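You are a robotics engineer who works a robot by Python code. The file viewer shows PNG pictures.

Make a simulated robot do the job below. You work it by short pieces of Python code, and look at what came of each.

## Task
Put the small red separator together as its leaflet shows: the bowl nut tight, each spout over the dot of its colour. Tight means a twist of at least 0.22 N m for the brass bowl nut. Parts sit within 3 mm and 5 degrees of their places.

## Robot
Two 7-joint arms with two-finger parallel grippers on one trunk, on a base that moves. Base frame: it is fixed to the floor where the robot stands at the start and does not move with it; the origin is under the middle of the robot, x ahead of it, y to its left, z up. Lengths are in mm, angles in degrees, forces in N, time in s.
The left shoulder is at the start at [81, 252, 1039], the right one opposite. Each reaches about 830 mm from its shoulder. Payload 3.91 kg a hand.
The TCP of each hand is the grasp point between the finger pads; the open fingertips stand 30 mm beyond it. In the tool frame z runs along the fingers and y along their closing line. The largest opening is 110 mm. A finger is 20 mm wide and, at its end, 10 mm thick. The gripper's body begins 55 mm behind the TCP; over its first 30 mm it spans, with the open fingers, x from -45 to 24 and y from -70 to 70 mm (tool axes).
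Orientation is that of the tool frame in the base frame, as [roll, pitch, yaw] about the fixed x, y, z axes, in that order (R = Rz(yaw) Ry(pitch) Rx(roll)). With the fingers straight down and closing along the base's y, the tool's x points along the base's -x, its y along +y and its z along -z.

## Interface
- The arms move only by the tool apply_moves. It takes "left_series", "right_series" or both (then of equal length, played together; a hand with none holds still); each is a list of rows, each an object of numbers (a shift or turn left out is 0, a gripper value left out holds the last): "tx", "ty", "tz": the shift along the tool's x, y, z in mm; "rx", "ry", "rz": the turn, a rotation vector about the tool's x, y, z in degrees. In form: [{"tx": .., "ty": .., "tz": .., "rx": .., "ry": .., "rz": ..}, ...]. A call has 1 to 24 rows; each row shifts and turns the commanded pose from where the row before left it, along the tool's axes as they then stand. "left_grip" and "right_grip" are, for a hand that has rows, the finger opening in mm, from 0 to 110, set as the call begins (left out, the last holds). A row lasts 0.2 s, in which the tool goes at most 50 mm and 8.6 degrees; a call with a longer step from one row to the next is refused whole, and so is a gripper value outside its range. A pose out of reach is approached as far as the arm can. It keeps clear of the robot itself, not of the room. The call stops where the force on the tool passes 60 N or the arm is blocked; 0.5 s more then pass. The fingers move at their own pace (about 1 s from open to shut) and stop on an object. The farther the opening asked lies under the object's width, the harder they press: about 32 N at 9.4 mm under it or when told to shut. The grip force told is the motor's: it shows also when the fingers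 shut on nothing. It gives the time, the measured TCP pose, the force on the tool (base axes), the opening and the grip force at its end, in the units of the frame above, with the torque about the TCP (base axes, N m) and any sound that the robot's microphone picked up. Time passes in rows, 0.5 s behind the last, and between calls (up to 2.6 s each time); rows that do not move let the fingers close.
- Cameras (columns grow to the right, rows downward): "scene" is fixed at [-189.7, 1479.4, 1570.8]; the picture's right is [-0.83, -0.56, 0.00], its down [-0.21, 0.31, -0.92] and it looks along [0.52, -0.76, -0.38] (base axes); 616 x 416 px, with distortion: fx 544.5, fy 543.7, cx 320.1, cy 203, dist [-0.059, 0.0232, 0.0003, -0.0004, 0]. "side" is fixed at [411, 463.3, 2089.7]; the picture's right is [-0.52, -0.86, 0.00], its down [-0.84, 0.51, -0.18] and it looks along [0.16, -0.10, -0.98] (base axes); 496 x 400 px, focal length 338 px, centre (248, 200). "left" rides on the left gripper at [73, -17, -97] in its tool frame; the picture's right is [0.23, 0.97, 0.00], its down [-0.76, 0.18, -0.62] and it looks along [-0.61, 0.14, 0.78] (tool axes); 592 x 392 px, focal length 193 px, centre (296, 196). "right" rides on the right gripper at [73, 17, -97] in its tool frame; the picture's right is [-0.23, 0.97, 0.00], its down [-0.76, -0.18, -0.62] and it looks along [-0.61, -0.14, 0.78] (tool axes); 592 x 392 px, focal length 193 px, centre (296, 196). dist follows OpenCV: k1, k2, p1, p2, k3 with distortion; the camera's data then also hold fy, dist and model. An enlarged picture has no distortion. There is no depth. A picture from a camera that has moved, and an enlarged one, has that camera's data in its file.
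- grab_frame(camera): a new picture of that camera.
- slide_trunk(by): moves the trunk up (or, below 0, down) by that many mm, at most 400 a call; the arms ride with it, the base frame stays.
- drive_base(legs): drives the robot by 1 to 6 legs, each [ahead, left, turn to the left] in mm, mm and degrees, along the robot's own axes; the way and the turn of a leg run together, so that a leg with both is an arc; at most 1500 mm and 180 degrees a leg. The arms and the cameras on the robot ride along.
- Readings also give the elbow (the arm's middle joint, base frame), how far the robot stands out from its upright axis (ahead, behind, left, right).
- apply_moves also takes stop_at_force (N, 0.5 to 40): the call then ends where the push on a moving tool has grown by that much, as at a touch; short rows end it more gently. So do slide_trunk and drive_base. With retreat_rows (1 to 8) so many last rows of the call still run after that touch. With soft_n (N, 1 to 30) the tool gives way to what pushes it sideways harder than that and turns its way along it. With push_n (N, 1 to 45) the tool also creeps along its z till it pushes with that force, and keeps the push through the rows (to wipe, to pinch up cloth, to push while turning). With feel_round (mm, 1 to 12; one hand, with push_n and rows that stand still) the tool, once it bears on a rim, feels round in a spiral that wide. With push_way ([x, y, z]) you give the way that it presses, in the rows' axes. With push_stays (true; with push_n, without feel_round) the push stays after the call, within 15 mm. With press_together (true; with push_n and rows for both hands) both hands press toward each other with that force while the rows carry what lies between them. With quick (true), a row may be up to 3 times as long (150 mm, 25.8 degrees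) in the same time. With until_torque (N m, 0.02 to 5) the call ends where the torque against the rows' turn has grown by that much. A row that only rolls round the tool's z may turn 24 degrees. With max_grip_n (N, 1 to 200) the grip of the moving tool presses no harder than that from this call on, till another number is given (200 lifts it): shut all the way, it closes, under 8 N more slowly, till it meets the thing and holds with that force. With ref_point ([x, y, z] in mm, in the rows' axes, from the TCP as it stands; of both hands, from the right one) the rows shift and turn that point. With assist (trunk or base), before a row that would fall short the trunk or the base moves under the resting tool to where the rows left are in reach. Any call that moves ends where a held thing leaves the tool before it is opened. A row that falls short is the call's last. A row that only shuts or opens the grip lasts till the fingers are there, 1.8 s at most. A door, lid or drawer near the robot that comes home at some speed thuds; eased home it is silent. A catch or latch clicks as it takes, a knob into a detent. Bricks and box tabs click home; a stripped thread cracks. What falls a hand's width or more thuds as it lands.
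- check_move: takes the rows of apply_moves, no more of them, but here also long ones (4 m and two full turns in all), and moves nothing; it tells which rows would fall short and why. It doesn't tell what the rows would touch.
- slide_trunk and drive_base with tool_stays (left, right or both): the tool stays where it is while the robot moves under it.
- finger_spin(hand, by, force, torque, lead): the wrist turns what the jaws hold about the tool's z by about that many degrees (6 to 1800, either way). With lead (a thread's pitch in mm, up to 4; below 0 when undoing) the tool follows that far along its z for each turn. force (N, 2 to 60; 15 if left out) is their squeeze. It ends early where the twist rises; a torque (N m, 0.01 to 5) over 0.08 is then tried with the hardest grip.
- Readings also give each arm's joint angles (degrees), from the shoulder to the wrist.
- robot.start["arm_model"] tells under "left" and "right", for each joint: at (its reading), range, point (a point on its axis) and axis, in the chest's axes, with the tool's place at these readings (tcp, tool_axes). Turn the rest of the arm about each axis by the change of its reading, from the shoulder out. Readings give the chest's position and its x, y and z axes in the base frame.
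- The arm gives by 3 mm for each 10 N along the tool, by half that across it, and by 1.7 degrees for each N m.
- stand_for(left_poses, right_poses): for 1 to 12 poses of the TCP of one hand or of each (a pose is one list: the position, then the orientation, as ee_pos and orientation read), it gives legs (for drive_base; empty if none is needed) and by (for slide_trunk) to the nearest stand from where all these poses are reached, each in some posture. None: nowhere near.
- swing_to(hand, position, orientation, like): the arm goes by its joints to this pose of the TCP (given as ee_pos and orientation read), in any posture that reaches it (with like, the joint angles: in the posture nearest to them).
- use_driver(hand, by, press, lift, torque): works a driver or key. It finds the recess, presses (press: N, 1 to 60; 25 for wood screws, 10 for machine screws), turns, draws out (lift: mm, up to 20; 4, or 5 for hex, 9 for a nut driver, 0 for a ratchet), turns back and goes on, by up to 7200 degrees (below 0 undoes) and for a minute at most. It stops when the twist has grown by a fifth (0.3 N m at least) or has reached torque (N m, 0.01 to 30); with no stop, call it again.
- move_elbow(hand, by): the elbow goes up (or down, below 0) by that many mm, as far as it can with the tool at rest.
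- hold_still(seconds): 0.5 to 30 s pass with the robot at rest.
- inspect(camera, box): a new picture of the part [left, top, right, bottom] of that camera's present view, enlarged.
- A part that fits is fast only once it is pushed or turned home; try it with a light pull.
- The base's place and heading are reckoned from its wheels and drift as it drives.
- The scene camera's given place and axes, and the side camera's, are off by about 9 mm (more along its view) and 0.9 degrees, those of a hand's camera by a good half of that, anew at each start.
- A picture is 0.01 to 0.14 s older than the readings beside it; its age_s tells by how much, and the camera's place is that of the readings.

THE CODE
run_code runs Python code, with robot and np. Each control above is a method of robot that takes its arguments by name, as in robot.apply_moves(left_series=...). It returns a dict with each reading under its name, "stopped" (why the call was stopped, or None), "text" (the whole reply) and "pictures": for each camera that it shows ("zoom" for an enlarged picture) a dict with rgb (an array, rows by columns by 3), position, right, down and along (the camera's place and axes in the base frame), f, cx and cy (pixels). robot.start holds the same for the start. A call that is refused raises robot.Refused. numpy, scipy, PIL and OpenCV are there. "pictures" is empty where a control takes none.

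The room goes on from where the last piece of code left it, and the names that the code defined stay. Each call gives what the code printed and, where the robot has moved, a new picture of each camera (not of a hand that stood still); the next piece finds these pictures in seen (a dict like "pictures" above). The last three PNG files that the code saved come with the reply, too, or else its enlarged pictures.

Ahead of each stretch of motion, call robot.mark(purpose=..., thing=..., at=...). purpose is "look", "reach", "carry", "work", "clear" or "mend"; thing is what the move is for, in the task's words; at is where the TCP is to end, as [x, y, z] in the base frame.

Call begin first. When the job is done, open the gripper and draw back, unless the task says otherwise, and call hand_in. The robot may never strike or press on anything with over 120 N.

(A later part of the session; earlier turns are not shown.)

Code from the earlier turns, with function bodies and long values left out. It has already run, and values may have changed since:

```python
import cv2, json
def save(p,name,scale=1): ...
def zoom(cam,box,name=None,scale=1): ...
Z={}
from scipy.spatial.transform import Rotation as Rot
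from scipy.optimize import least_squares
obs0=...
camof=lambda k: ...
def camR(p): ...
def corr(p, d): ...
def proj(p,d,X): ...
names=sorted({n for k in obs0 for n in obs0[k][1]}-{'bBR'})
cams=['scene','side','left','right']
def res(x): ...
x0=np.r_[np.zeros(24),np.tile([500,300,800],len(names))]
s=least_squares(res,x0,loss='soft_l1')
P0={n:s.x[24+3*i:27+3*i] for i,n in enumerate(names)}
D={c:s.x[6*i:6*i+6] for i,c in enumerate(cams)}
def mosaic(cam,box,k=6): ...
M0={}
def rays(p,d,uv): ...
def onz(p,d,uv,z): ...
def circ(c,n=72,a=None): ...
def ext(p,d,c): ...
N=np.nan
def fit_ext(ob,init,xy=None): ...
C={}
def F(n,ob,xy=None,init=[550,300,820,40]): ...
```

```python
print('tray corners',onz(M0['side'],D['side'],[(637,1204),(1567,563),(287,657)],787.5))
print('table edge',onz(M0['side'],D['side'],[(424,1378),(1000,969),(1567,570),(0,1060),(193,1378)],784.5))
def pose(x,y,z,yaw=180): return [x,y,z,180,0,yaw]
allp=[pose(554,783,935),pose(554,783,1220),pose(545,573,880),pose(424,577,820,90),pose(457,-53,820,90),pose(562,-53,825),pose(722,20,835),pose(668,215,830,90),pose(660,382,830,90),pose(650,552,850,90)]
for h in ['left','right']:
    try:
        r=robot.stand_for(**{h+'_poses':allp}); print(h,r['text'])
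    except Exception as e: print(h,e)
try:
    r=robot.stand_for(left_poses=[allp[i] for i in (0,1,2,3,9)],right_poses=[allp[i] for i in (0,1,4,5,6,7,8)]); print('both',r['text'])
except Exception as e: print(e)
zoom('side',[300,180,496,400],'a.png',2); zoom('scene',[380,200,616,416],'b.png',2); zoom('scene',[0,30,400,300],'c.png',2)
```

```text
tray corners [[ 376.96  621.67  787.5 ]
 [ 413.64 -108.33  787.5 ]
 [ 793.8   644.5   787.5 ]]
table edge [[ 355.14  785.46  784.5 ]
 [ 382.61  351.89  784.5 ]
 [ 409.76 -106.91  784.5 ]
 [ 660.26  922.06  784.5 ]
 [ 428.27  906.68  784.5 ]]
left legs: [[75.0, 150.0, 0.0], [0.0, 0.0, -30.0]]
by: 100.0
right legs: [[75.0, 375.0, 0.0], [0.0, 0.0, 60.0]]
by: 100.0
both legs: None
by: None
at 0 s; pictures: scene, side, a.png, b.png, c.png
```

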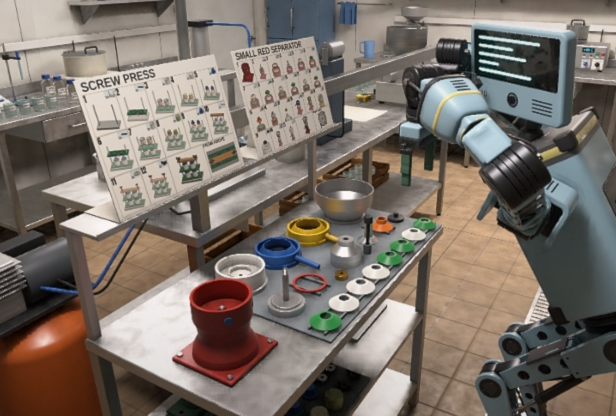

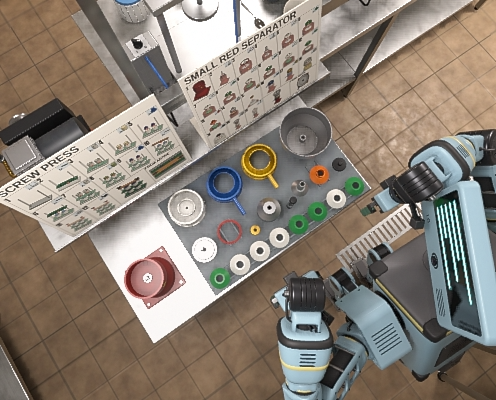

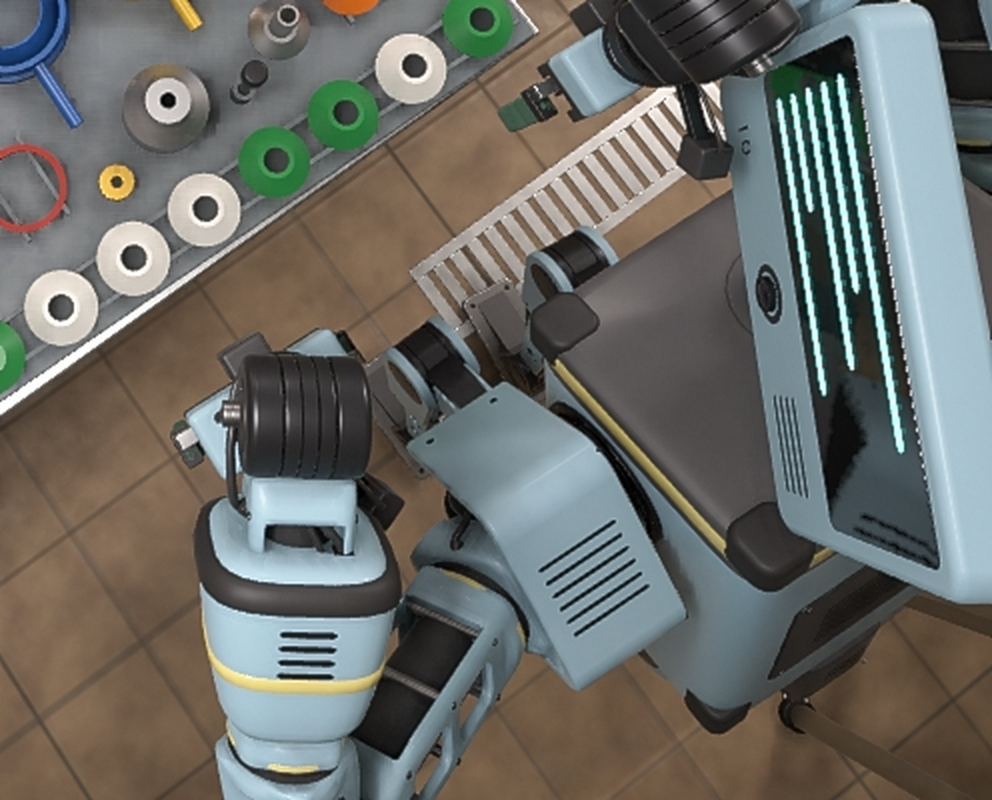

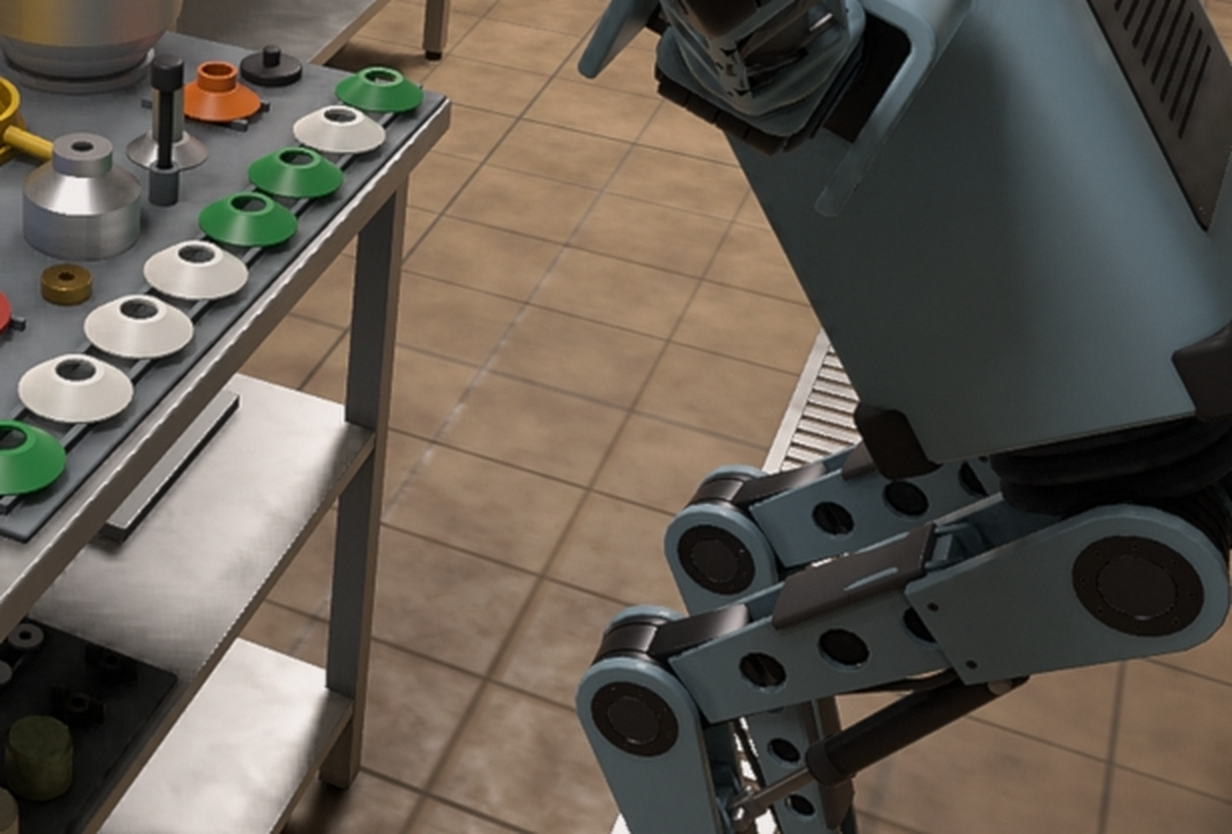

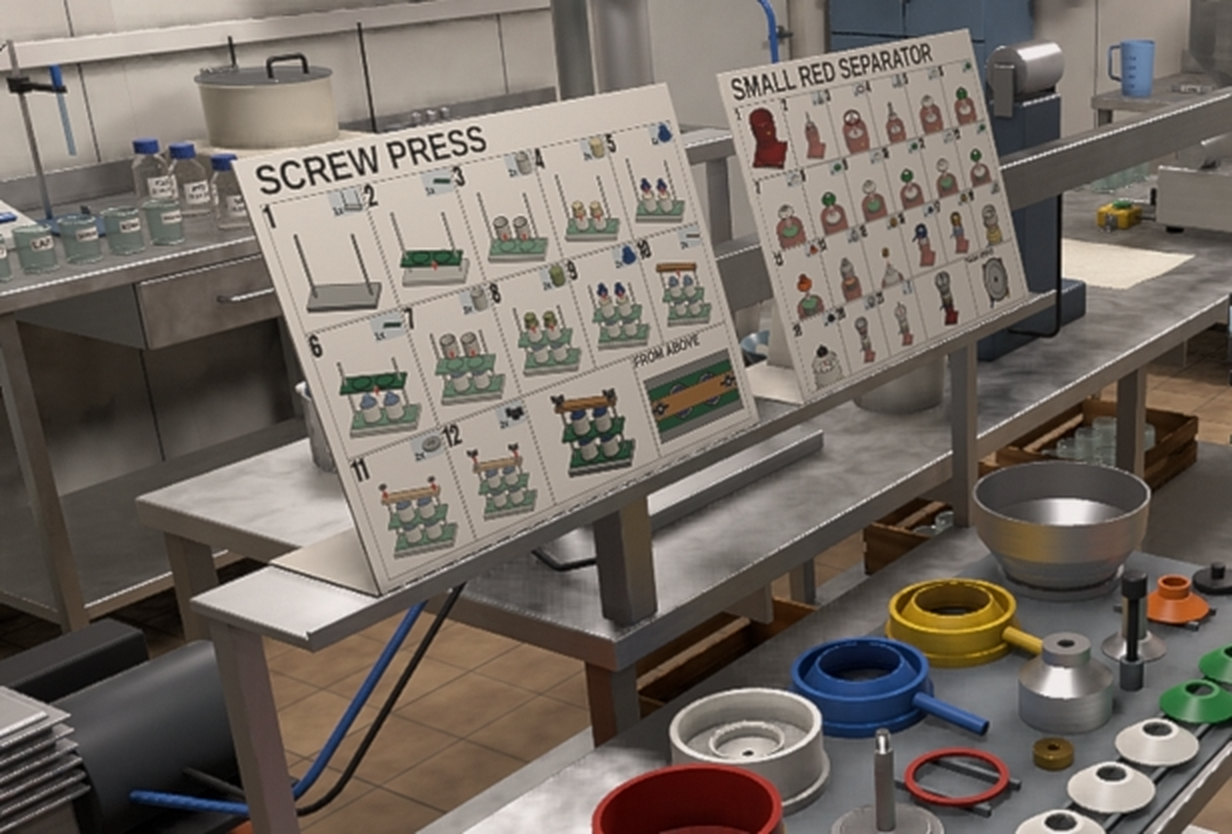

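```python
AM=robot.start['arm_model']
def fk(h,q):
    m=AM[h]; R=np.eye(3); t=np.zeros(3); pts=[]
    for i in range(7):
        p=np.array(m['point'][i]); a=np.array(m['axis'][i]); a=a/np.linalg.norm(a)
        pts.append(R@p+t)
        Ri=Rot.from_rotvec(a*np.radians(q[i]-m['at'][i])).as_matrix()
        t=R@(p-Ri@p)+t; R=R@Ri
    return R@np.array(m['tcp'])+t, R@np.array(m['tool_axes']).T, np.array(pts)
CP=np.array(robot.start['chest position']); CA=np.array(robot.start['chest axes']).T
p,R,pts=fk('left',AM['left']['at']); print(CP+CA@p, CA@R, CP+CA@pts[3])
def tri(obs):
    A=np.zeros((3,3)); b=np.zeros(3)
    for p,d,uv in obs:
        c,v=rays(p,d,uv); v=v[0]/np.linalg.norm(v[0]); Q=np.eye(3)-np.outer(v,v); A+=Q; b+=Q@c
    return np.linalg.solve(A,b)
zs=zoom('scene',[0,30,400,300]); zk=zoom('scene',[380,200,616,416]); zk2=zoom('side',[300,180,496,400])
print('leaflet corner L',tri([(zs,D['scene'],(806/2,404/2)),(M0['side'],D['side'],(601,322))]))
print('press leaflet corner R',tri([(zs,D['scene'],(758/2,421/2)),(M0['side'],D['side'],(492,392))]))
print('left knee',tri([(zk,D['scene'],(635/2,625/2)),(zk2,D['side'],(430/2,350/2))]))
near=[pose(433,397,820,90),pose(438,307,930,90)]
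for lst in ([allp[i] for i in (0,1,2,3,4,5,6,7,8,9)]+near, [allp[i] for i in (0,1,2,3,4,5,7,8,9)]+near+[pose(630,40,880,90)]):
    print(robot.stand_for(left_poses=lst)['text'])
```

```text
[ 294.11  391.   1160.04] [[-1. -0.  0.]
 [-0.  1. -0.]
 [-0. -0. -1.]] [  45.45  525.9  1226.03]
leaflet corner L [ 779.89  379.12 1082.28]
press leaflet corner R [ 775.9   447.39 1085.69]
left knee [140.39 114.2  480.09]
legs: None
by: None
legs: [[75.0, 150.0, 0.0], [0.0, 0.0, -30.0]]
by: 200.0
at 0 s; pictures: scene, side, 080_zoom.png, 081_zoom.png, 082_zoom.png
```

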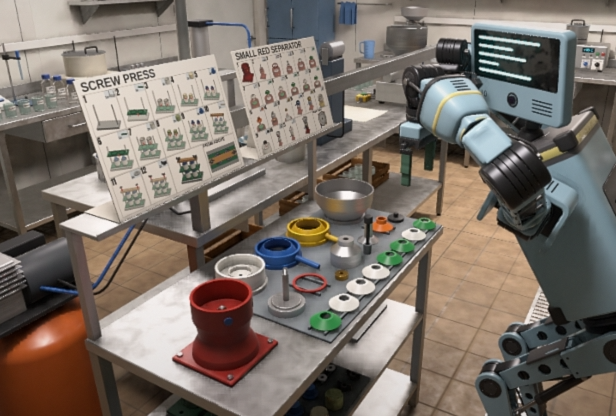

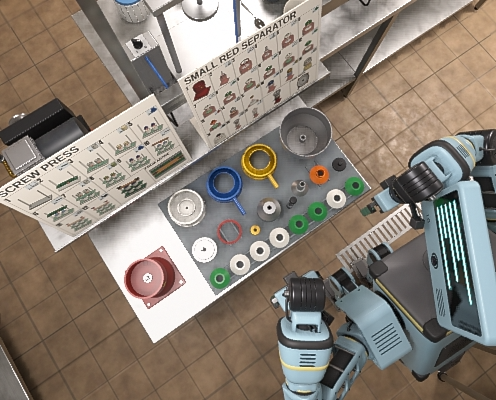

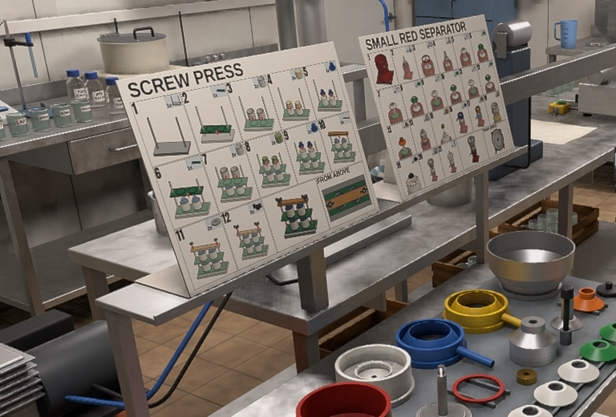

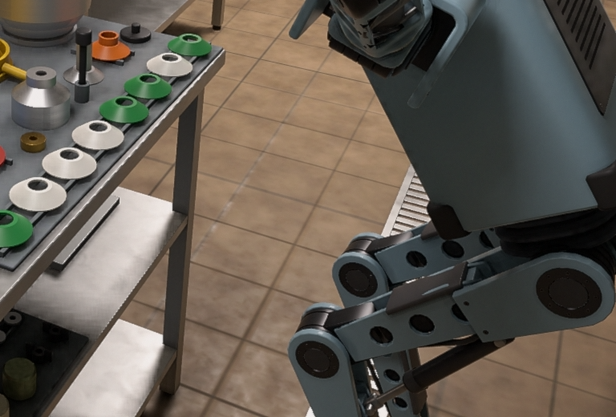

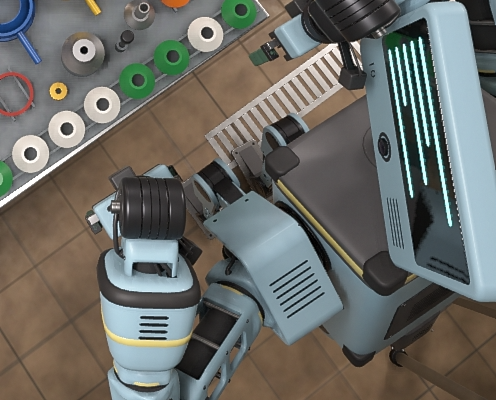

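```python
def Rdown(yaw): return Rot.from_euler('xyz',[180,0,yaw],degrees=True).as_matrix()
def chest(bx,by,hd,pitch,cx,cz):
    Rz=Rot.from_euler('z',hd,degrees=True).as_matrix()
    return np.array([bx,by,0])+Rz@np.array([cx,0,cz]), Rz@Rot.from_euler('y',pitch,degrees=True).as_matrix()
def jac(h,q):
    m=AM[h]; R=np.eye(3); t=np.zeros(3); P=[];A=[]
    for i in range(7):
        p=np.array(m['point'][i]); a=np.array(m['axis'][i]); a=a/np.linalg.norm(a)
        P.append(R@p+t); A.append(R@a)
        Ri=Rot.from_rotvec(a*np.radians(q[i]-m['at'][i])).as_matrix(); t=R@(p-Ri@p)+t; R=R@Ri
    e=R@np.array(m['tcp'])+t; P=np.array(P);A=np.array(A)
    return e,R@np.array(m['tool_axes']).T,np.r_[np.cross(A,e-P).T,A.T*200]*np.pi/180,P
def ik(h,cp,ca,p,R,q0,it=80):
    lim=np.array(AM[h]['range']); q=np.array(q0,float); pt=ca.T@(np.array(p)-cp); Rt=ca.T@R
    for k in range(it):
        e,Re,J,P=jac(h,q); err=np.r_[pt-e,200*Rot.from_matrix(Rt@Re.T).as_rotvec()]
        Jp=J.T@np.linalg.inv(J@J.T+0.05*np.eye(6))
        g=np.exp(-(q-lim[:,0])/12)-np.exp(-(lim[:,1]-q)/12)
        dq=Jp@err+((np.eye(7)-Jp@J)@np.clip(g*15,-5,5) if k<it-8 else 0)
        q=np.clip(q+dq/max(1,np.abs(dq).max()/12),lim[:,0],lim[:,1])
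    return q,np.linalg.norm(err),np.minimum(q-lim[:,0],lim[:,1]-q),cp+ca@P[3]
PS=dict(h0=(554,783,935,180),h1=(554,783,1050,180),h90=(554,783,1050,90),h270=(554,783,1050,270),top=(554,783,1210,180),W2=(433,397,820,90),W2h=(433,397,900,90),W2b=(433,397,820,270),G4=(457,-53,820,90),G4b=(457,-53,820,270),flo=(562,-53,825,180),tank=(628,35,880,90),ye=(682,215,830,90))
for st in [(80,130,0,33.6,65,1049),(40,160,-15,33.6,65,1049),(110,130,0,18,35,1145),(70,160,-15,18,35,1145)]:
    cp,ca=chest(*st); print(st,'shoulder',cp+ca@np.array([20,252,0]))
    for n,v in PS.items():
        q,e,m,el=ik('left',cp,ca,v[:3],Rdown(v[3]),AM['left']['at'])
        print('  ',n,np.round(q),'err %.0f'%e,'marg %.0f j%d'%(m.min(),m.argmin()+1),np.round(el))
```

```text
(80, 130, 0, 33.6, 65, 1049) shoulder [ 161.66  382.   1037.93]
   h0 [  1. 114.  20.  67. 114. -85. -14.] err 0 marg 30 j6 [ 262.  683. 1142.]
   h1 [  5. 123.  19.  55. 122. -96. -20.] err 0 marg 19 j6 [ 277.  655. 1193.]
   h90 [   5.  123.   19.   55.  121.  -96. -110.] err 0 marg 19 j6 [ 277.  655. 1192.]
   h270 [  5. 123.  18.  55. 122. -96.  70.] err 0 marg 19 j6 [ 277.  654. 1193.]
   top [  -4.  139.   27.   17.  122. -113.  -37.] err 26 marg 2 j6 [ 371.  574. 1214.]
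   W2 [-22. 119.  44. 141.  89. -68. -17.] err 0 marg 3 j4 [ 323.  662. 1124.]
   W2h [ -7. 119.  47. 140. 106. -75. -22.] err 0 marg 4 j4 [ 294.  663. 1160.]
   W2b [-20. 120.  42. 141.  90. -67. 163.] err 0 marg 3 j4 [ 324.  659. 1131.]
   G4 [-55. 147.  84. 109.  89. -83.  29.] err 348 marg 0 j2 [ 457.  538. 1043.]
   G4b [ -5. 147.  41. 120. 134. -14. 172.] err 383 marg 0 j2 [ 360.  547. 1250.]
   flo [-54. 147.  84.  94.  91. -83. 102.] err 369 marg 0 j2 [ 457.  538. 1046.]
   tank [-49. 147.  85.  85.  98. -85.  -7.] err 291 marg 0 j2 [ 455.  538. 1076.]
   ye [-52. 147.  80.  79.  96. -82. -31.] err 132 marg 0 j2 [ 456.  539. 1056.]
(40, 160, -15, 33.6, 65, 1049) shoulder [ 184.1   382.28 1037.93]
   h0 [ 54. 109. -31.  72. 110. -86. -12.] err 0 marg 29 j6 [ 259.  693. 1135.]
   h1 [ 39. 120. -18.  61. 122. -94. -19.] err 0 marg 21 j6 [ 274.  660. 1200.]
   h90 [  39.  120.  -18.   61.  122.  -95. -109.] err 0 marg 20 j6 [ 273.  661. 1200.]
   h270 [ 38. 121. -19.  61. 123. -94.  71.] err 0 marg 21 j6 [ 274.  660. 1201.]
   top [  11.  131.    8.   17.  120. -115.  -39.] err 29 marg 0 j6 [ 386.  579. 1218.]
   W2 [  7. 106.  14. 144.  87. -71. -14.] err 7 marg 0 j4 [ 335.  671. 1113.]
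   W2h [ 26. 109.  13. 144. 105. -78. -19.] err 2 marg 0 j4 [ 307.  673. 1147.]
   W2b [  8. 107.  13. 144.  88. -69. 166.] err 7 marg 0 j4 [ 336.  668. 1121.]
   G4 [-55. 147.  83. 101.  91. -83.  23.] err 261 marg 0 j2 [ 510.  457. 1045.]
   G4b [-19. 147.  44. 110. 114. -34. 172.] err 269 marg 0 j2 [ 461.  478. 1198.]
   flo [-54. 147.  83.  84.  93. -83.  95.] err 276 marg 0 j2 [ 510.  457. 1047.]
   tank [-48. 147.  83.  78.  99. -86. -11.] err 187 marg 0 j2 [ 507.  457. 1077.]
   ye [-43. 147.  65.  81. 105. -74. -31.] err 7 marg 0 j2 [ 504.  461. 1095.]
(110, 130, 0, 18, 35, 1145) shoulder [ 164.02  382.   1138.82]
   h0 [ 83.  78. -60.  70.  83. -93. -10.] err 0 marg 22 j6 [ 256.  702. 1112.]
   h1 [-12. 115.  18.  66. 115. -86. -14.] err 0 marg 29 j6 [ 263.  681. 1251.]
   h90 [ -12.  114.   18.   66.  115.  -86. -104.] err 0 marg 29 j6 [ 263.  681. 1250.]
   h270 [-12. 115.  17.  66. 116. -85.  76.] err 0 marg 30 j6 [ 263.  680. 1252.]
   top [ -12.  129.   20.   43.  124. -103.  -25.] err 0 marg 12 j6 [ 298.  634. 1313.]
   W2 [ 68.  65. -74. 136.  64. -87. -21.] err 0 marg 8 j4 [ 296.  672. 1038.]
   W2h [-36. 123.  37. 141.  86. -62. -14.] err 0 marg 3 j4 [ 336.  652. 1235.]
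   W2b [-51. 126.  36. 136.  71. -56. 172.] err 1 marg 0 j7 [ 371.  639. 1191.]
   G4 [-66. 147.  74. 110.  80. -73.  32.] err 379 marg 0 j1 [ 458.  539. 1161.]
   G4b [-31. 147.  26. 128. 164.  21. 135.] err 442 marg 0 j2 [ 397.  552. 1307.]
   flo [-66. 147.  74.  95.  86. -71. 104.] err 395 marg 0 j1 [ 458.  539. 1161.]
   tank [-66. 147.  77.  86.  93. -76.  -5.] err 306 marg 0 j1 [ 458.  539. 1163.]
   ye [-66. 147.  67.  78.  96. -68. -30.] err 165 marg 0 j1 [ 458.  540. 1158.]
(70, 160, -15, 18, 35, 1145) shoulder [ 187.4   389.43 1138.82]
   h0 [ 72. 100. -65.  77.  98. -81.  -7.] err 0 marg 34 j6 [ 256.  715. 1168.]
   h1 [ 39. 111. -31.  74. 111. -87. -11.] err 0 marg 28 j6 [ 257.  699. 1244.]
   h90 [ -18.   83.   62.   74.   77. -114.  -99.] err 0 marg 1 j6 [ 278.  711. 1121.]
   h270 [ 37. 112. -31.  74. 112. -86.  79.] err 0 marg 29 j6 [ 258.  697. 1249.]
   top [  18.  126.  -14.   54.  127. -100.  -22.] err 0 marg 15 j6 [ 287.  647. 1327.]
   W2 [ 35.  75. -42. 140.  62. -86. -17.] err 0 marg 4 j4 [ 319.  682. 1045.]
   W2h [ 54.  81. -45. 144.  78. -91. -14.] err 7 marg 0 j4 [ 330.  688. 1091.]
   W2b [-48. 108.  32. 140.  66. -63. 172.] err 10 marg 0 j7 [ 382.  660. 1163.]
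   G4 [-66. 147.  72. 100.  85. -70.  26.] err 302 marg 0 j1 [ 512.  465. 1160.]
   G4b [-41. 147.  21. 114. 164.   1. 164.] err 397 marg 0 j2 [ 482.  489. 1261.]
   flo [-66. 147.  71.  84.  91. -69.  97.] err 313 marg 0 j1 [ 512.  465. 1160.]
   tank [-66. 147.  74.  79.  96. -75.  -9.] err 210 marg 0 j1 [ 512.  465. 1161.]
   ye [-66. 147.  60.  78. 101. -64. -30.] err 42 marg 0 j1 [ 512.  467. 1155.]
at 0 s; pictures: none, as the robot has not moved
```

```python
ST=dict(robot.start)
def cur(h): return np.array(ST[h+'_ee_pos'],float), Rot.from_euler('xyz',ST[h+'_orientation'],degrees=True).as_matrix()
def rows_of(p,R,poses):
    rows=[]
    for p2,R2 in poses:
        t=R.T@(np.array(p2,float)-p); r=Rot.from_matrix(R.T@R2).as_rotvec(degrees=True)
        rows.append(dict(tx=float(t[0]),ty=float(t[1]),tz=float(t[2]),rx=float(r[0]),ry=float(r[1]),rz=float(r[2]))); p,R=np.array(p2,float),R2
    return rows
def test(h,st,seq):
    Rz=Rot.from_euler('z',st[2],degrees=True).as_matrix()
    poses=[(Rz.T@(np.array(v[:3],float)-[st[0],st[1],0]),Rz.T@Rdown(v[3])) for v in seq]
    r=robot.check_move(**{h+'_series':rows_of(*cur(h),poses)}); return r
seqA=[(545,573,1000,180),(545,573,875,180),(545,573,1100,180),(554,783,1100,180),(554,783,935,180),(554,783,1070,180),(433,397,950,90),(433,397,820,90),(433,397,950,90),(457,-53,950,90),(457,-53,820,90),(457,-53,950,90),(554,600,1070,90),(554,783,1070,90),(554,783,950,90)]
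for h,st in [('left',(80,130,0)),('left',(30,160,-20)),('left',(0,170,-30)),('right',(80,620,0)),('right',(30,580,20)),('right',(0,560,30))]:
    r=test(h,st,seqA); print(h,st,r['text'],'\n')
print(r.keys())
```

```text
left (80, 130, 0) left hand would fall short: row 10, 11, 12, 13 (row 10: the arm would meet the other arm; short by 344.0 mm and 0.0 degrees; another posture of the arm reaches the last pose; with assist the robot looks for a place from which the rows are in reach) 

left (30, 160, -20) left hand would fall short: row 8, 9, 10, 11, 12, 13 (row 8: joint 4 at its end (1 is at the shoulder); short by 109.0 mm and 0.0 degrees; another posture of the arm reaches the last pose; with assist the robot looks for a place from which the rows are in reach) 

left (0, 170, -30) left hand would fall short: row 8, 9, 13, 14, 15 (row 8: joint 4 at its end (1 is at the shoulder); short by 114.0 mm and 0.0 degrees; another posture of the arm reaches the last pose; with assist the robot looks for a place from which the rows are in reach) 

right (80, 620, 0) right hand would fall short: row 4, 5, 6, 7, 14, 15 (row 4: the arm would meet the robot's body; short by 56.0 mm and 0.0 degrees; no clear posture reaches the last pose from here; it does with the base 71.0 mm ahead and 71.0 to the left; it does with the tool turned by [11.0, 11.0, 0.0] degrees about the base axes; with assist the robot looks for a place from which the rows are in reach) 

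right (30, 580, 20) right hand would fall short: row 1, 2, 3, 4, 8, 9, 14, 15 (row 1: the arm would meet the robot's body; short by 243.0 mm and 15.0 degrees; another posture of the arm reaches the last pose; with assist the robot looks for a place from which the rows are in reach) 

right (0, 560, 30) right hand would fall short: row 1, 2, 3, 4, 8, 9, 14, 15 (row 1: the arm would meet the robot's body; short by 324.0 mm and 25.0 degrees; another posture of the arm reaches the last pose; with assist the robot looks for a place from which the rows are in reach) 

dict_keys(['stopped', 'text', 'right hand would fall short', 'pictures'])
at 0 s; pictures: scene, side
```

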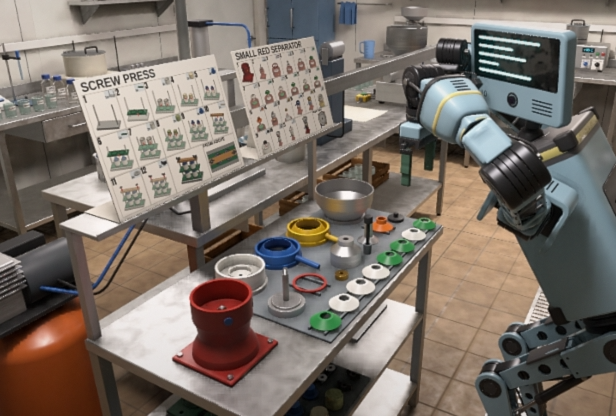

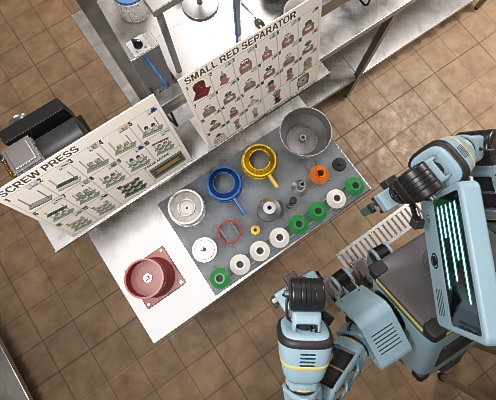

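```python
def test2(st,seq,park=(200,-480,1050)):
    Rz=Rot.from_euler('z',st[2],degrees=True).as_matrix()
    poses=[(Rz.T@(np.array(v[:3],float)-[st[0],st[1],0]),Rz.T@Rdown(v[3])) for v in seq]
    rr=rows_of(*cur('right'),[((380,-300,1150),Rdown(180))]+[(park,Rdown(180))]*(len(seq)-1))
    r=robot.check_move(left_series=rows_of(*cur('left'),poses),right_series=rr); return r
for st in [(80,130,0),(60,140,-10),(20,150,-20),(-20,160,-30),(-20,220,-45)]:
    r=test2(st,seqA); print(st,chest(*st,33.6,65,1049)[0]+chest(*st,33.6,65,1049)[1]@[20,252,0],r['text'],'\n')
for st in [(80,130,0,33.6,65,1049),(-20,160,-30,33.6,65,1049),(30,160,-30,18,35,1145)]:
    cp,ca=chest(*st); print(st,'shoulder',cp+ca@np.array([20,252,0]))
    for n,v in PS.items():
        q,e,m,el=ik('left',cp,ca,v[:3],Rdown(v[3]),[130,40,-70,90,90,-90,0])
        print('  ',n,np.round(q),'err %.0f'%e,'marg %.0f j%d'%(m.min(),m.argmin()+1),np.round(el))
```

```text
(80, 130, 0) [ 161.66  382.   1037.93] left hand would fall short: row 10, 11, 12, 13 (row 10: joint 2 at its end (1 is at the shoulder); short by 286.0 mm and 0.0 degrees; another posture of the arm reaches the last pose; with assist the robot looks for a place from which the rows are in reach)
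right hand would fall short: row 1, 2, 3, 4, 5, 6, 7, 8, 9, 10, 11, 12, 13, 14, 15 (row 1: the arm would meet the robot's body; short by 327.0 mm and 1.0 degrees; another posture of the arm reaches the last pose; with assist the robot looks for a place from which the rows are in reach) 

(60, 140, -10) [ 184.18  373.99 1037.93] left hand would fall short: row 8, 9, 10, 11, 12, 13 (row 8: joint 4 at its end (1 is at the shoulder); short by 76.0 mm and 0.0 degrees; another posture of the arm reaches the last pose; with assist the robot looks for a place from which the rows are in reach)
right hand would fall short: row 1, 2, 3, 4, 5, 6, 7, 8, 9, 10, 11, 12, 13, 14, 15 (row 1: the arm would meet the robot's body; short by 327.0 mm and 1.0 degrees; another posture of the arm reaches the last pose; with assist the robot looks for a place from which the rows are in reach) 

(20, 150, -20) [ 182.92  358.87 1037.93] left hand would fall short: row 8, 9, 13, 14, 15 (row 8: joint 4 at its end (1 is at the shoulder); short by 44.0 mm and 0.0 degrees; another posture of the arm reaches the last pose; with assist the robot looks for a place from which the rows are in reach)
right hand would fall short: row 1, 2, 3, 4, 5, 6, 7, 8, 9, 10, 11, 12, 13, 14, 15 (row 1: the arm would meet the robot's body; short by 327.0 mm and 1.0 degrees; another posture of the arm reaches the last pose; with assist the robot looks for a place from which the rows are in reach) 

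(-20, 160, -30) [ 176.72  337.41 1037.93] left hand would fall short: row 13, 14, 15 (row 13: joint 1, 6 at its end (1 is at the shoulder); short by 245.0 mm and 0.0 degrees; another posture of the arm reaches the last pose; with assist the robot looks for a place from which the rows are in reach)
right hand would fall short: row 1, 2, 3, 4, 5, 6, 7, 8, 9, 10, 11, 12, 13, 14, 15 (row 1: the arm would meet the robot's body; short by 327.0 mm and 1.0 degrees; another posture of the arm reaches the last pose; with assist the robot looks for a place from which the rows are in reach) 

(-20, 220, -45) [ 215.93  340.45 1037.93] left hand would fall short: row 7, 8, 9, 10, 13, 14, 15 (row 7: joint 4 at its end (1 is at the shoulder); short by 17.0 mm and 3.0 degrees; another posture of the arm reaches the last pose; with assist the robot looks for a place from which the rows are in reach)
right hand would fall short: row 1, 2, 3, 4, 5, 6, 7, 8, 9, 10, 11, 12, 13, 14, 15 (row 1: the arm would meet the robot's body; short by 327.0 mm and 1.0 degrees; another posture of the arm reaches the last pose; with assist the robot looks for a place from which the rows are in reach) 

(80, 130, 0, 33.6, 65, 1049) shoulder [ 161.66  382.   1037.93]
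   h0 [ 136.   77.  -90.   67.   88. -102.  -10.] err 0 marg 13 j6 [ 264.  699. 1060.]
   h1 [ 150.   68.  -89.   55.   83. -115.  -15.] err 8 marg 0 j6 [ 296.  681. 1106.]
   h90 [ 150.   68.  -89.   55.   83. -115. -105.] err 8 marg 0 j6 [ 296.  681. 1106.]
   h270 [ 150.   68.  -89.   55.   83. -115.   75.] err 8 marg 0 j6 [ 296.  680. 1106.]
   top [ 168.   43.  -94.   14.   68. -115.  -38.] err 32 marg 0 j6 [ 367.  562. 1231.]
   W2 [120.  68. -93. 141.  85. -87. -18.] err 0 marg 3 j4 [ 312.  680. 1028.]
   W2h [134.  68. -90. 140. 100. -94. -18.] err 0 marg 4 j4 [ 311.  680. 1066.]
   W2b [117.  68. -89. 141.  84. -89. 162.] err 0 marg 3 j4 [ 311.  680. 1021.]
   G4 [125. -17. -96.  81.  92. -84.   8.] err 0 marg 6 j2 [ 470.  254. 1042.]
   G4b [  98.  -20.  -72.   81.   60. -111.  172.] err 35 marg 0 j7 [441. 242. 919.]
   flo [124. -20. -96.  57.  94. -85.  77.] err 0 marg 3 j2 [ 464.  239. 1038.]
   tank [131.  -8. -96.  61. 100. -87. -22.] err 0 marg 15 j2 [ 485.  309. 1078.]
   ye [127.  17. -98.  74.  95. -84. -34.] err 0 marg 31 j6 [ 488.  453. 1051.]
(-20, 160, -30, 33.6, 65, 1049) shoulder [ 176.72  337.41 1037.93]
   h0 [ 79. 113. -60.  57. 110. -89. -21.] err 0 marg 26 j6 [ 278.  644. 1122.]
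   h1 [ 136.   87.  -32.   42.   26. -115.  -40.] err 72 marg 0 j6 [ 367.  610. 1070.]
   h90 [ 137.   87.  -33.   42.   26. -115. -130.] err 71 marg 0 j6 [ 367.  610. 1070.]
   h270 [ 136.   87.  -32.   42.   26. -115.   50.] err 72 marg 0 j6 [ 367.  610. 1070.]
   top [ 170.   58.  -26.   10.  -44. -113.  -58.] err 81 marg 0 j1 [ 404.  538. 1179.]
   W2 [ 96. 110. -75. 142.  87. -76. -26.] err 0 marg 2 j4 [ 277.  653. 1084.]
   W2h [ 92. 113. -54. 142. 103. -85. -28.] err 0 marg 2 j4 [ 261.  653. 1110.]
   W2b [100. 109. -78. 142.  87. -78. 154.] err 0 marg 2 j4 [ 276.  654. 1076.]
   G4 [127.  20. -99.  94.  93. -82.  14.] err 0 marg 33 j6 [ 499.  250. 1051.]
   G4b [  89.    8.  -48.   94.   51. -115.  172.] err 45 marg 0 j6 [436. 218. 864.]
   flo [126.  19. -98.  73.  94. -84.  84.] err 0 marg 31 j6 [ 498.  248. 1046.]
   tank [132.  32. -99.  75.  98. -87. -17.] err 0 marg 28 j6 [ 508.  319. 1079.]
   ye [125.  56. -94.  83.  91. -86. -33.] err 0 marg 29 j6 [ 489.  455. 1039.]
(30, 160, -30, 18, 35, 1145) shoulder [ 202.78  351.23 1138.82]
   h0 [ 91. 115. -88.  71. 101. -80. -15.] err 0 marg 32 j2 [ 268.  677. 1173.]
   h1 [ 69. 119. -64.  67. 110. -89. -18.] err 0 marg 26 j6 [ 269.  664. 1237.]
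   h90 [  69.  119.  -64.   67.  110.  -89. -108.] err 0 marg 26 j6 [ 269.  664. 1237.]
   h270 [ 69. 119. -64.  67. 109. -89.  73.] err 0 marg 26 j6 [ 269.  664. 1235.]
   top [ 144.   79.  -36.   43.    2. -115.  -50.] err 115 marg 0 j6 [ 408.  607. 1204.]
   W2 [ 76. 101. -93. 142.  65. -64. -14.] err 0 marg 2 j4 [ 343.  654. 1155.]
   W2h [ 85. 108. -83. 144.  81. -76. -19.] err 23 marg 0 j4 [ 307.  667. 1172.]
   W2b [  89.  101. -106.  142.   64.  -67.  165.] err 0 marg 2 j4 [ 336.  658. 1143.]
   G4 [  99.   15. -101.   90.   81.  -77.   17.] err 0 marg 38 j6 [ 513.  242. 1083.]
   G4b [  58.    3.  -45.   90.   33. -115.  172.] err 4 marg 0 j6 [400. 229. 899.]
   flo [ 99.  16. -97.  71.  84. -78.  87.] err 0 marg 37 j6 [ 514.  245. 1081.]
   tank [106.  30. -99.  78.  90. -80. -12.] err 0 marg 35 j6 [ 536.  325. 1124.]
   ye [ 97.  54. -94.  85.  84. -77. -28.] err 0 marg 38 j6 [ 514.  464. 1094.]
at 0 s; pictures: scene, side
```

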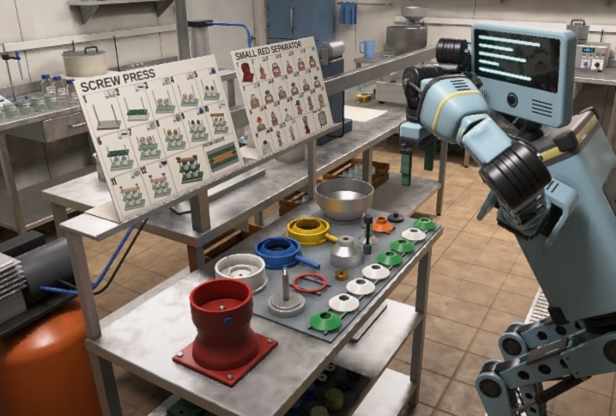

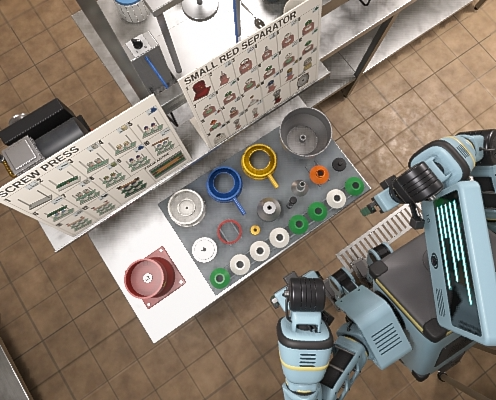

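```python
LOG=[]
def upd(r,show=True):
    for k,v in r.items():
        if k not in('pictures','text'): ST[k]=v
    LOG.append({k:v for k,v in r.items() if k!='pictures'})
    if show: brief(r)
    return r
def brief(r):
    g=lambda k: np.array(r.get(k,[np.nan]))
    print('t',r.get('t'),'stop',r.get('stopped'),'| p',g('left_ee_pos'),'o',g('left_orientation'),'F',g('left_wrist_force'),'M',g('left_moment'),'w',r.get('left_grip_width'),'gf',r.get('left_grip_force'),'q',np.round(g('left_joint angles')))
    known=set(robot.start.keys())
    ex={k:v for k,v in r.items() if k not in known}
    if ex: print('   ',ex)
robot.mark(purpose='reach',thing='bowl base with spindle',at=[545,573,875])
r=upd(robot.slide_trunk(by=190)); print(r['text'])
```

```text
t 2.9 stop None | p [ 295.9  391.  1350. ] o [-180.    -0.1  180. ] F [-0.1  0.3  0.4] M [0.   0.   0.01] w 110.0 gf 0.1 q [  21.  129.   21.  107.  136. -102.   27.]
t: 2.9
left_ee_pos: [295.9, 391.0, 1350.0]
left_orientation: [-180.0, -0.1, 180.0]
left_wrist_force: [-0.1, 0.3, 0.4]
left_moment: [0.0, 0.0, 0.01]
left_grip_width: 110.0
left_grip_force: 0.1
left_joint angles: [21.0, 128.6, 20.7, 106.9, 136.5, -102.0, 26.7]
left_elbow: [21.4, 504.1, 1454.9]
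right_ee_pos: [368.2, 52.4, 1368.7]
right_orientation: [179.5, -0.6, 179.3]
right_wrist_force: [0.0, 0.2, 0.3]
right_moment: [0.0, 0.0, 0.01]
right_grip_width: 109.9
right_grip_force: 0.1
right_joint angles: [134.1, -1.7, -71.3, 69.0, -63.8, 115.0, -97.3]
right_elbow: [304.1, -215.5, 1417.5]
trunk travel left (down, up): [-490.0, 24.0]
robot x, y, heading: [-1.5, -0.9, -0.1]
stands out: [417.0, 280.0, 586.0, 312.0]
chest position: [4.0, 0.4, 1241.7]
chest axes: [[0.9742, -0.0001, -0.2256], [0.0001, 1.0, 0.0], [0.2256, 0.0, 0.9742]]
at 3 s; pictures: scene, right, left, side
```

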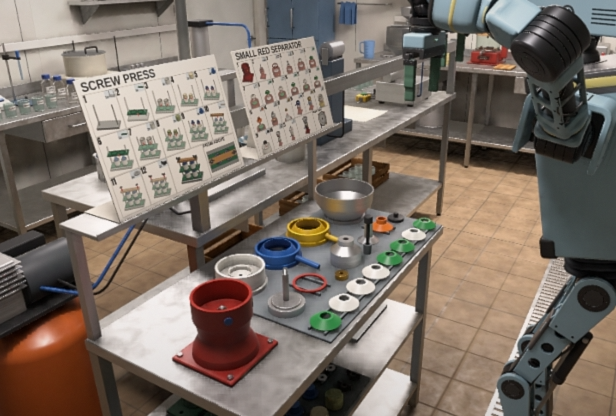

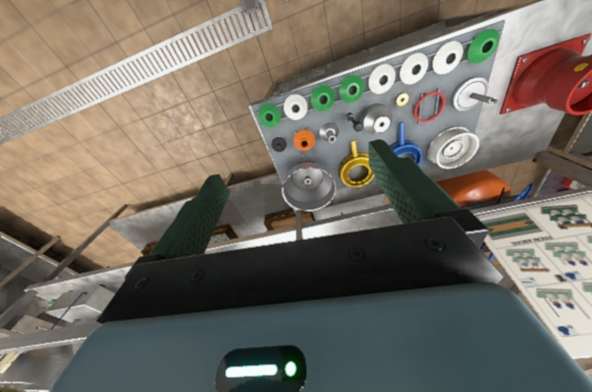

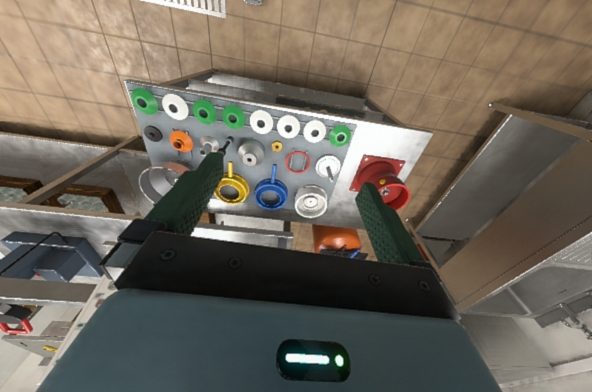

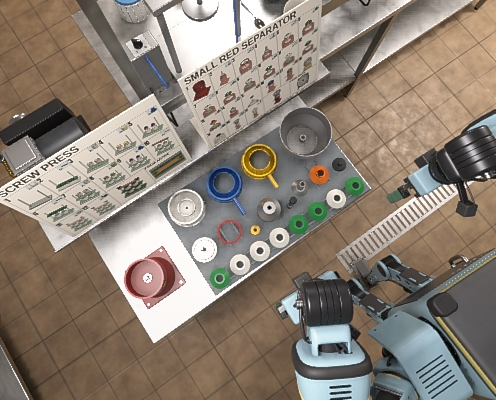

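```python
VIEWS=[]
def store(m,tag,epoch):
    h=m['cam']
    m['tag']=tag; m['epoch']=epoch
    if h in('left','right'): m['tcp'],m['Rt']=cur(h)
    VIEWS.append(m); return m
for c in M0:
    m=M0[c]; m['tag']='start'; m['epoch']=0; VIEWS.append(m)
    if c in('left','right'):
        m['tcp']=np.array(robot.start[c+'_ee_pos']); m['Rt']=Rot.from_euler('xyz',robot.start[c+'_orientation'],degrees=True).as_matrix()
m=store(mosaic('left',[115,70,430,230],5),'up',0); save(m,'a.png')
zk=zoom('scene',[400,150,616,416],'b.png',2); zk2=zoom('side',[300,180,496,400],'c.png',2)
PS['h90']=(554,783,1070,90); PS['tanktop']=(470,740,1140,90)
for st in [(180,120,0,13,5,1242),(160,125,-8,13,5,1242),(130,130,-15,13,5,1242)]:
    cp,ca=chest(*st); print(st,'shoulder',cp+ca@np.array([20,252,0]))
    for n,v in PS.items():
        q,e,mm,el=ik('left',cp,ca,v[:3],Rdown(v[3]),[90,50,-80,90,90,-90,0])
        print('  ',n,np.round(q),'err %.0f'%e,'marg %.0f j%d'%(mm.min(),mm.argmin()+1),np.round(el))
```

```text
(180, 120, 0, 13, 5, 1242) shoulder [ 204.49  372.   1237.5 ]
   h0 [ 78.  83. -82.  73.  92. -73. -11.] err 0 marg 42 j6 [ 270.  699. 1212.]
   h1 [ 94.  86. -79.  77.  89. -91. -10.] err 0 marg 24 j6 [ 256.  702. 1234.]
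   h90 [  98.   86.  -80.   77.   89.  -94. -100.] err 0 marg 21 j6 [ 257.  702. 1238.]
   h270 [ 93.  86. -79.  77.  89. -91.  80.] err 0 marg 24 j6 [ 256.  702. 1234.]
   top [ 129.   80.  -91.   68.   85. -114.  -12.] err 0 marg 1 j6 [ 286.  694. 1276.]
   W2 [ 62.  65. -95. 130.  48. -71. -17.] err 0 marg 14 j4 [ 328.  662. 1128.]
   W2h [ 74.  70. -94. 141.  59. -78. -16.] err 0 marg 3 j4 [ 325.  676. 1168.]
   W2b [ 31.  62. -58. 130.  45. -82. 152.] err 0 marg 14 j4 [ 273.  654. 1072.]
   G4 [ 69. -16. -99.  75.  58. -84.   6.] err 0 marg 7 j2 [ 461.  252. 1060.]
   G4b [  39.  -20.  -66.   75.   16. -103.  161.] err 0 marg 3 j2 [347. 233. 969.]
   flo [ 74. -20. -94.  54.  64. -79.  77.] err 0 marg 3 j2 [ 468.  232. 1087.]
   tank [ 86.  -5. -96.  67.  76. -79. -16.] err 0 marg 18 j2 [ 518.  316. 1136.]
   ye [ 82.  19. -95.  74.  73. -73. -31.] err 0 marg 42 j2 [ 506.  450. 1116.]
   tanktop [ 58. 107. -41.  99. 103. -93. -93.] err 0 marg 22 j6 [ 165.  696. 1309.]
(160, 125, -8, 13, 5, 1242) shoulder [ 219.32  371.14 1237.5 ]
   h0 [ 73.  93. -83.  76.  98. -68. -11.] err 0 marg 47 j6 [ 278.  700. 1235.]
   h1 [ 79.  97. -70.  80.  94. -87.  -9.] err 0 marg 28 j6 [ 256.  703. 1253.]
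   h90 [ 80.  97. -67.  79.  93. -91. -99.] err 0 marg 24 j6 [ 256.  703. 1255.]
   h270 [ 79.  97. -69.  79.  94. -87.  81.] err 0 marg 28 j6 [ 256.  703. 1253.]
   top [ 110.   89.  -65.   71.   79. -115.  -12.] err 22 marg 0 j6 [ 297.  696. 1254.]
   W2 [ 59.  72. -94. 133.  47. -68. -12.] err 0 marg 11 j4 [ 353.  663. 1145.]
   W2h [ 69.  78. -92. 143.  57. -75. -13.] err 0 marg 1 j4 [ 342.  677. 1183.]
   W2b [ 25.  69. -56. 133.  45. -77. 159.] err 0 marg 11 j4 [ 307.  664. 1102.]
   G4 [ 72. -10. -98.  78.  60. -82.   9.] err 0 marg 13 j2 [ 480.  249. 1067.]
   G4b [  43.  -14.  -64.   78.   22. -102.  166.] err 0 marg 6 j7 [373. 242. 971.]
   flo [ 76. -11. -94.  58.  66. -78.  81.] err 0 marg 12 j2 [ 488.  237. 1091.]
   tank [ 87.   4. -97.  71.  77. -77. -12.] err 0 marg 27 j2 [ 536.  320. 1143.]
   ye [ 81.  28. -94.  78.  73. -73. -28.] err 0 marg 42 j6 [ 520.  458. 1120.]
   tanktop [ 63. 119. -54. 101. 108. -86. -95.] err 0 marg 28 j2 [ 167.  684. 1341.]
(130, 130, -15, 13, 5, 1242) shoulder [ 218.88  367.08 1237.5 ]
   h0 [ 72.  99. -87.  75. 103. -65. -12.] err 0 marg 48 j2 [ 286.  694. 1251.]
   h1 [ 74. 105. -71.  78.  99. -83. -11.] err 0 marg 32 j6 [ 260.  697. 1274.]
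   h90 [  73.  105.  -67.   78.   99.  -86. -101.] err 0 marg 29 j6 [ 258.  696. 1278.]
   h270 [ 73. 105. -70.  78.  99. -82.  79.] err 0 marg 33 j6 [ 260.  697. 1275.]
   top [ 42. 113. -30.  70. 108. -98. -15.] err 0 marg 17 j6 [ 268.  678. 1349.]
   W2 [ 57.  78. -93. 132.  47. -64.  -9.] err 0 marg 12 j4 [ 368.  657. 1163.]
   W2h [ 66.  85. -90. 143.  58. -72. -12.] err 0 marg 1 j4 [ 350.  672. 1202.]
   W2b [ 31.  76. -65. 132.  47. -68. 166.] err 0 marg 6 j7 [ 345.  662. 1142.]
   G4 [ 76.  -3. -98.  79.  64. -79.  11.] err 0 marg 20 j2 [ 488.  246. 1082.]
   G4b [  46.   -9.  -60.   79.   25. -102.  168.] err 0 marg 4 j7 [382. 244. 973.]
   flo [ 78.  -4. -93.  59.  69. -76.  82.] err 0 marg 19 j2 [ 493.  236. 1097.]
   tank [ 88.  11. -96.  72.  78. -77. -12.] err 0 marg 34 j2 [ 537.  320. 1147.]
   ye [ 80.  35. -92.  79.  74. -72. -28.] err 0 marg 43 j6 [ 520.  456. 1124.]
   tanktop [ 69. 124. -62. 100. 108. -86. -96.] err 0 marg 23 j2 [ 167.  680. 1341.]
at 3 s; pictures: a.png, b.png, c.png
```

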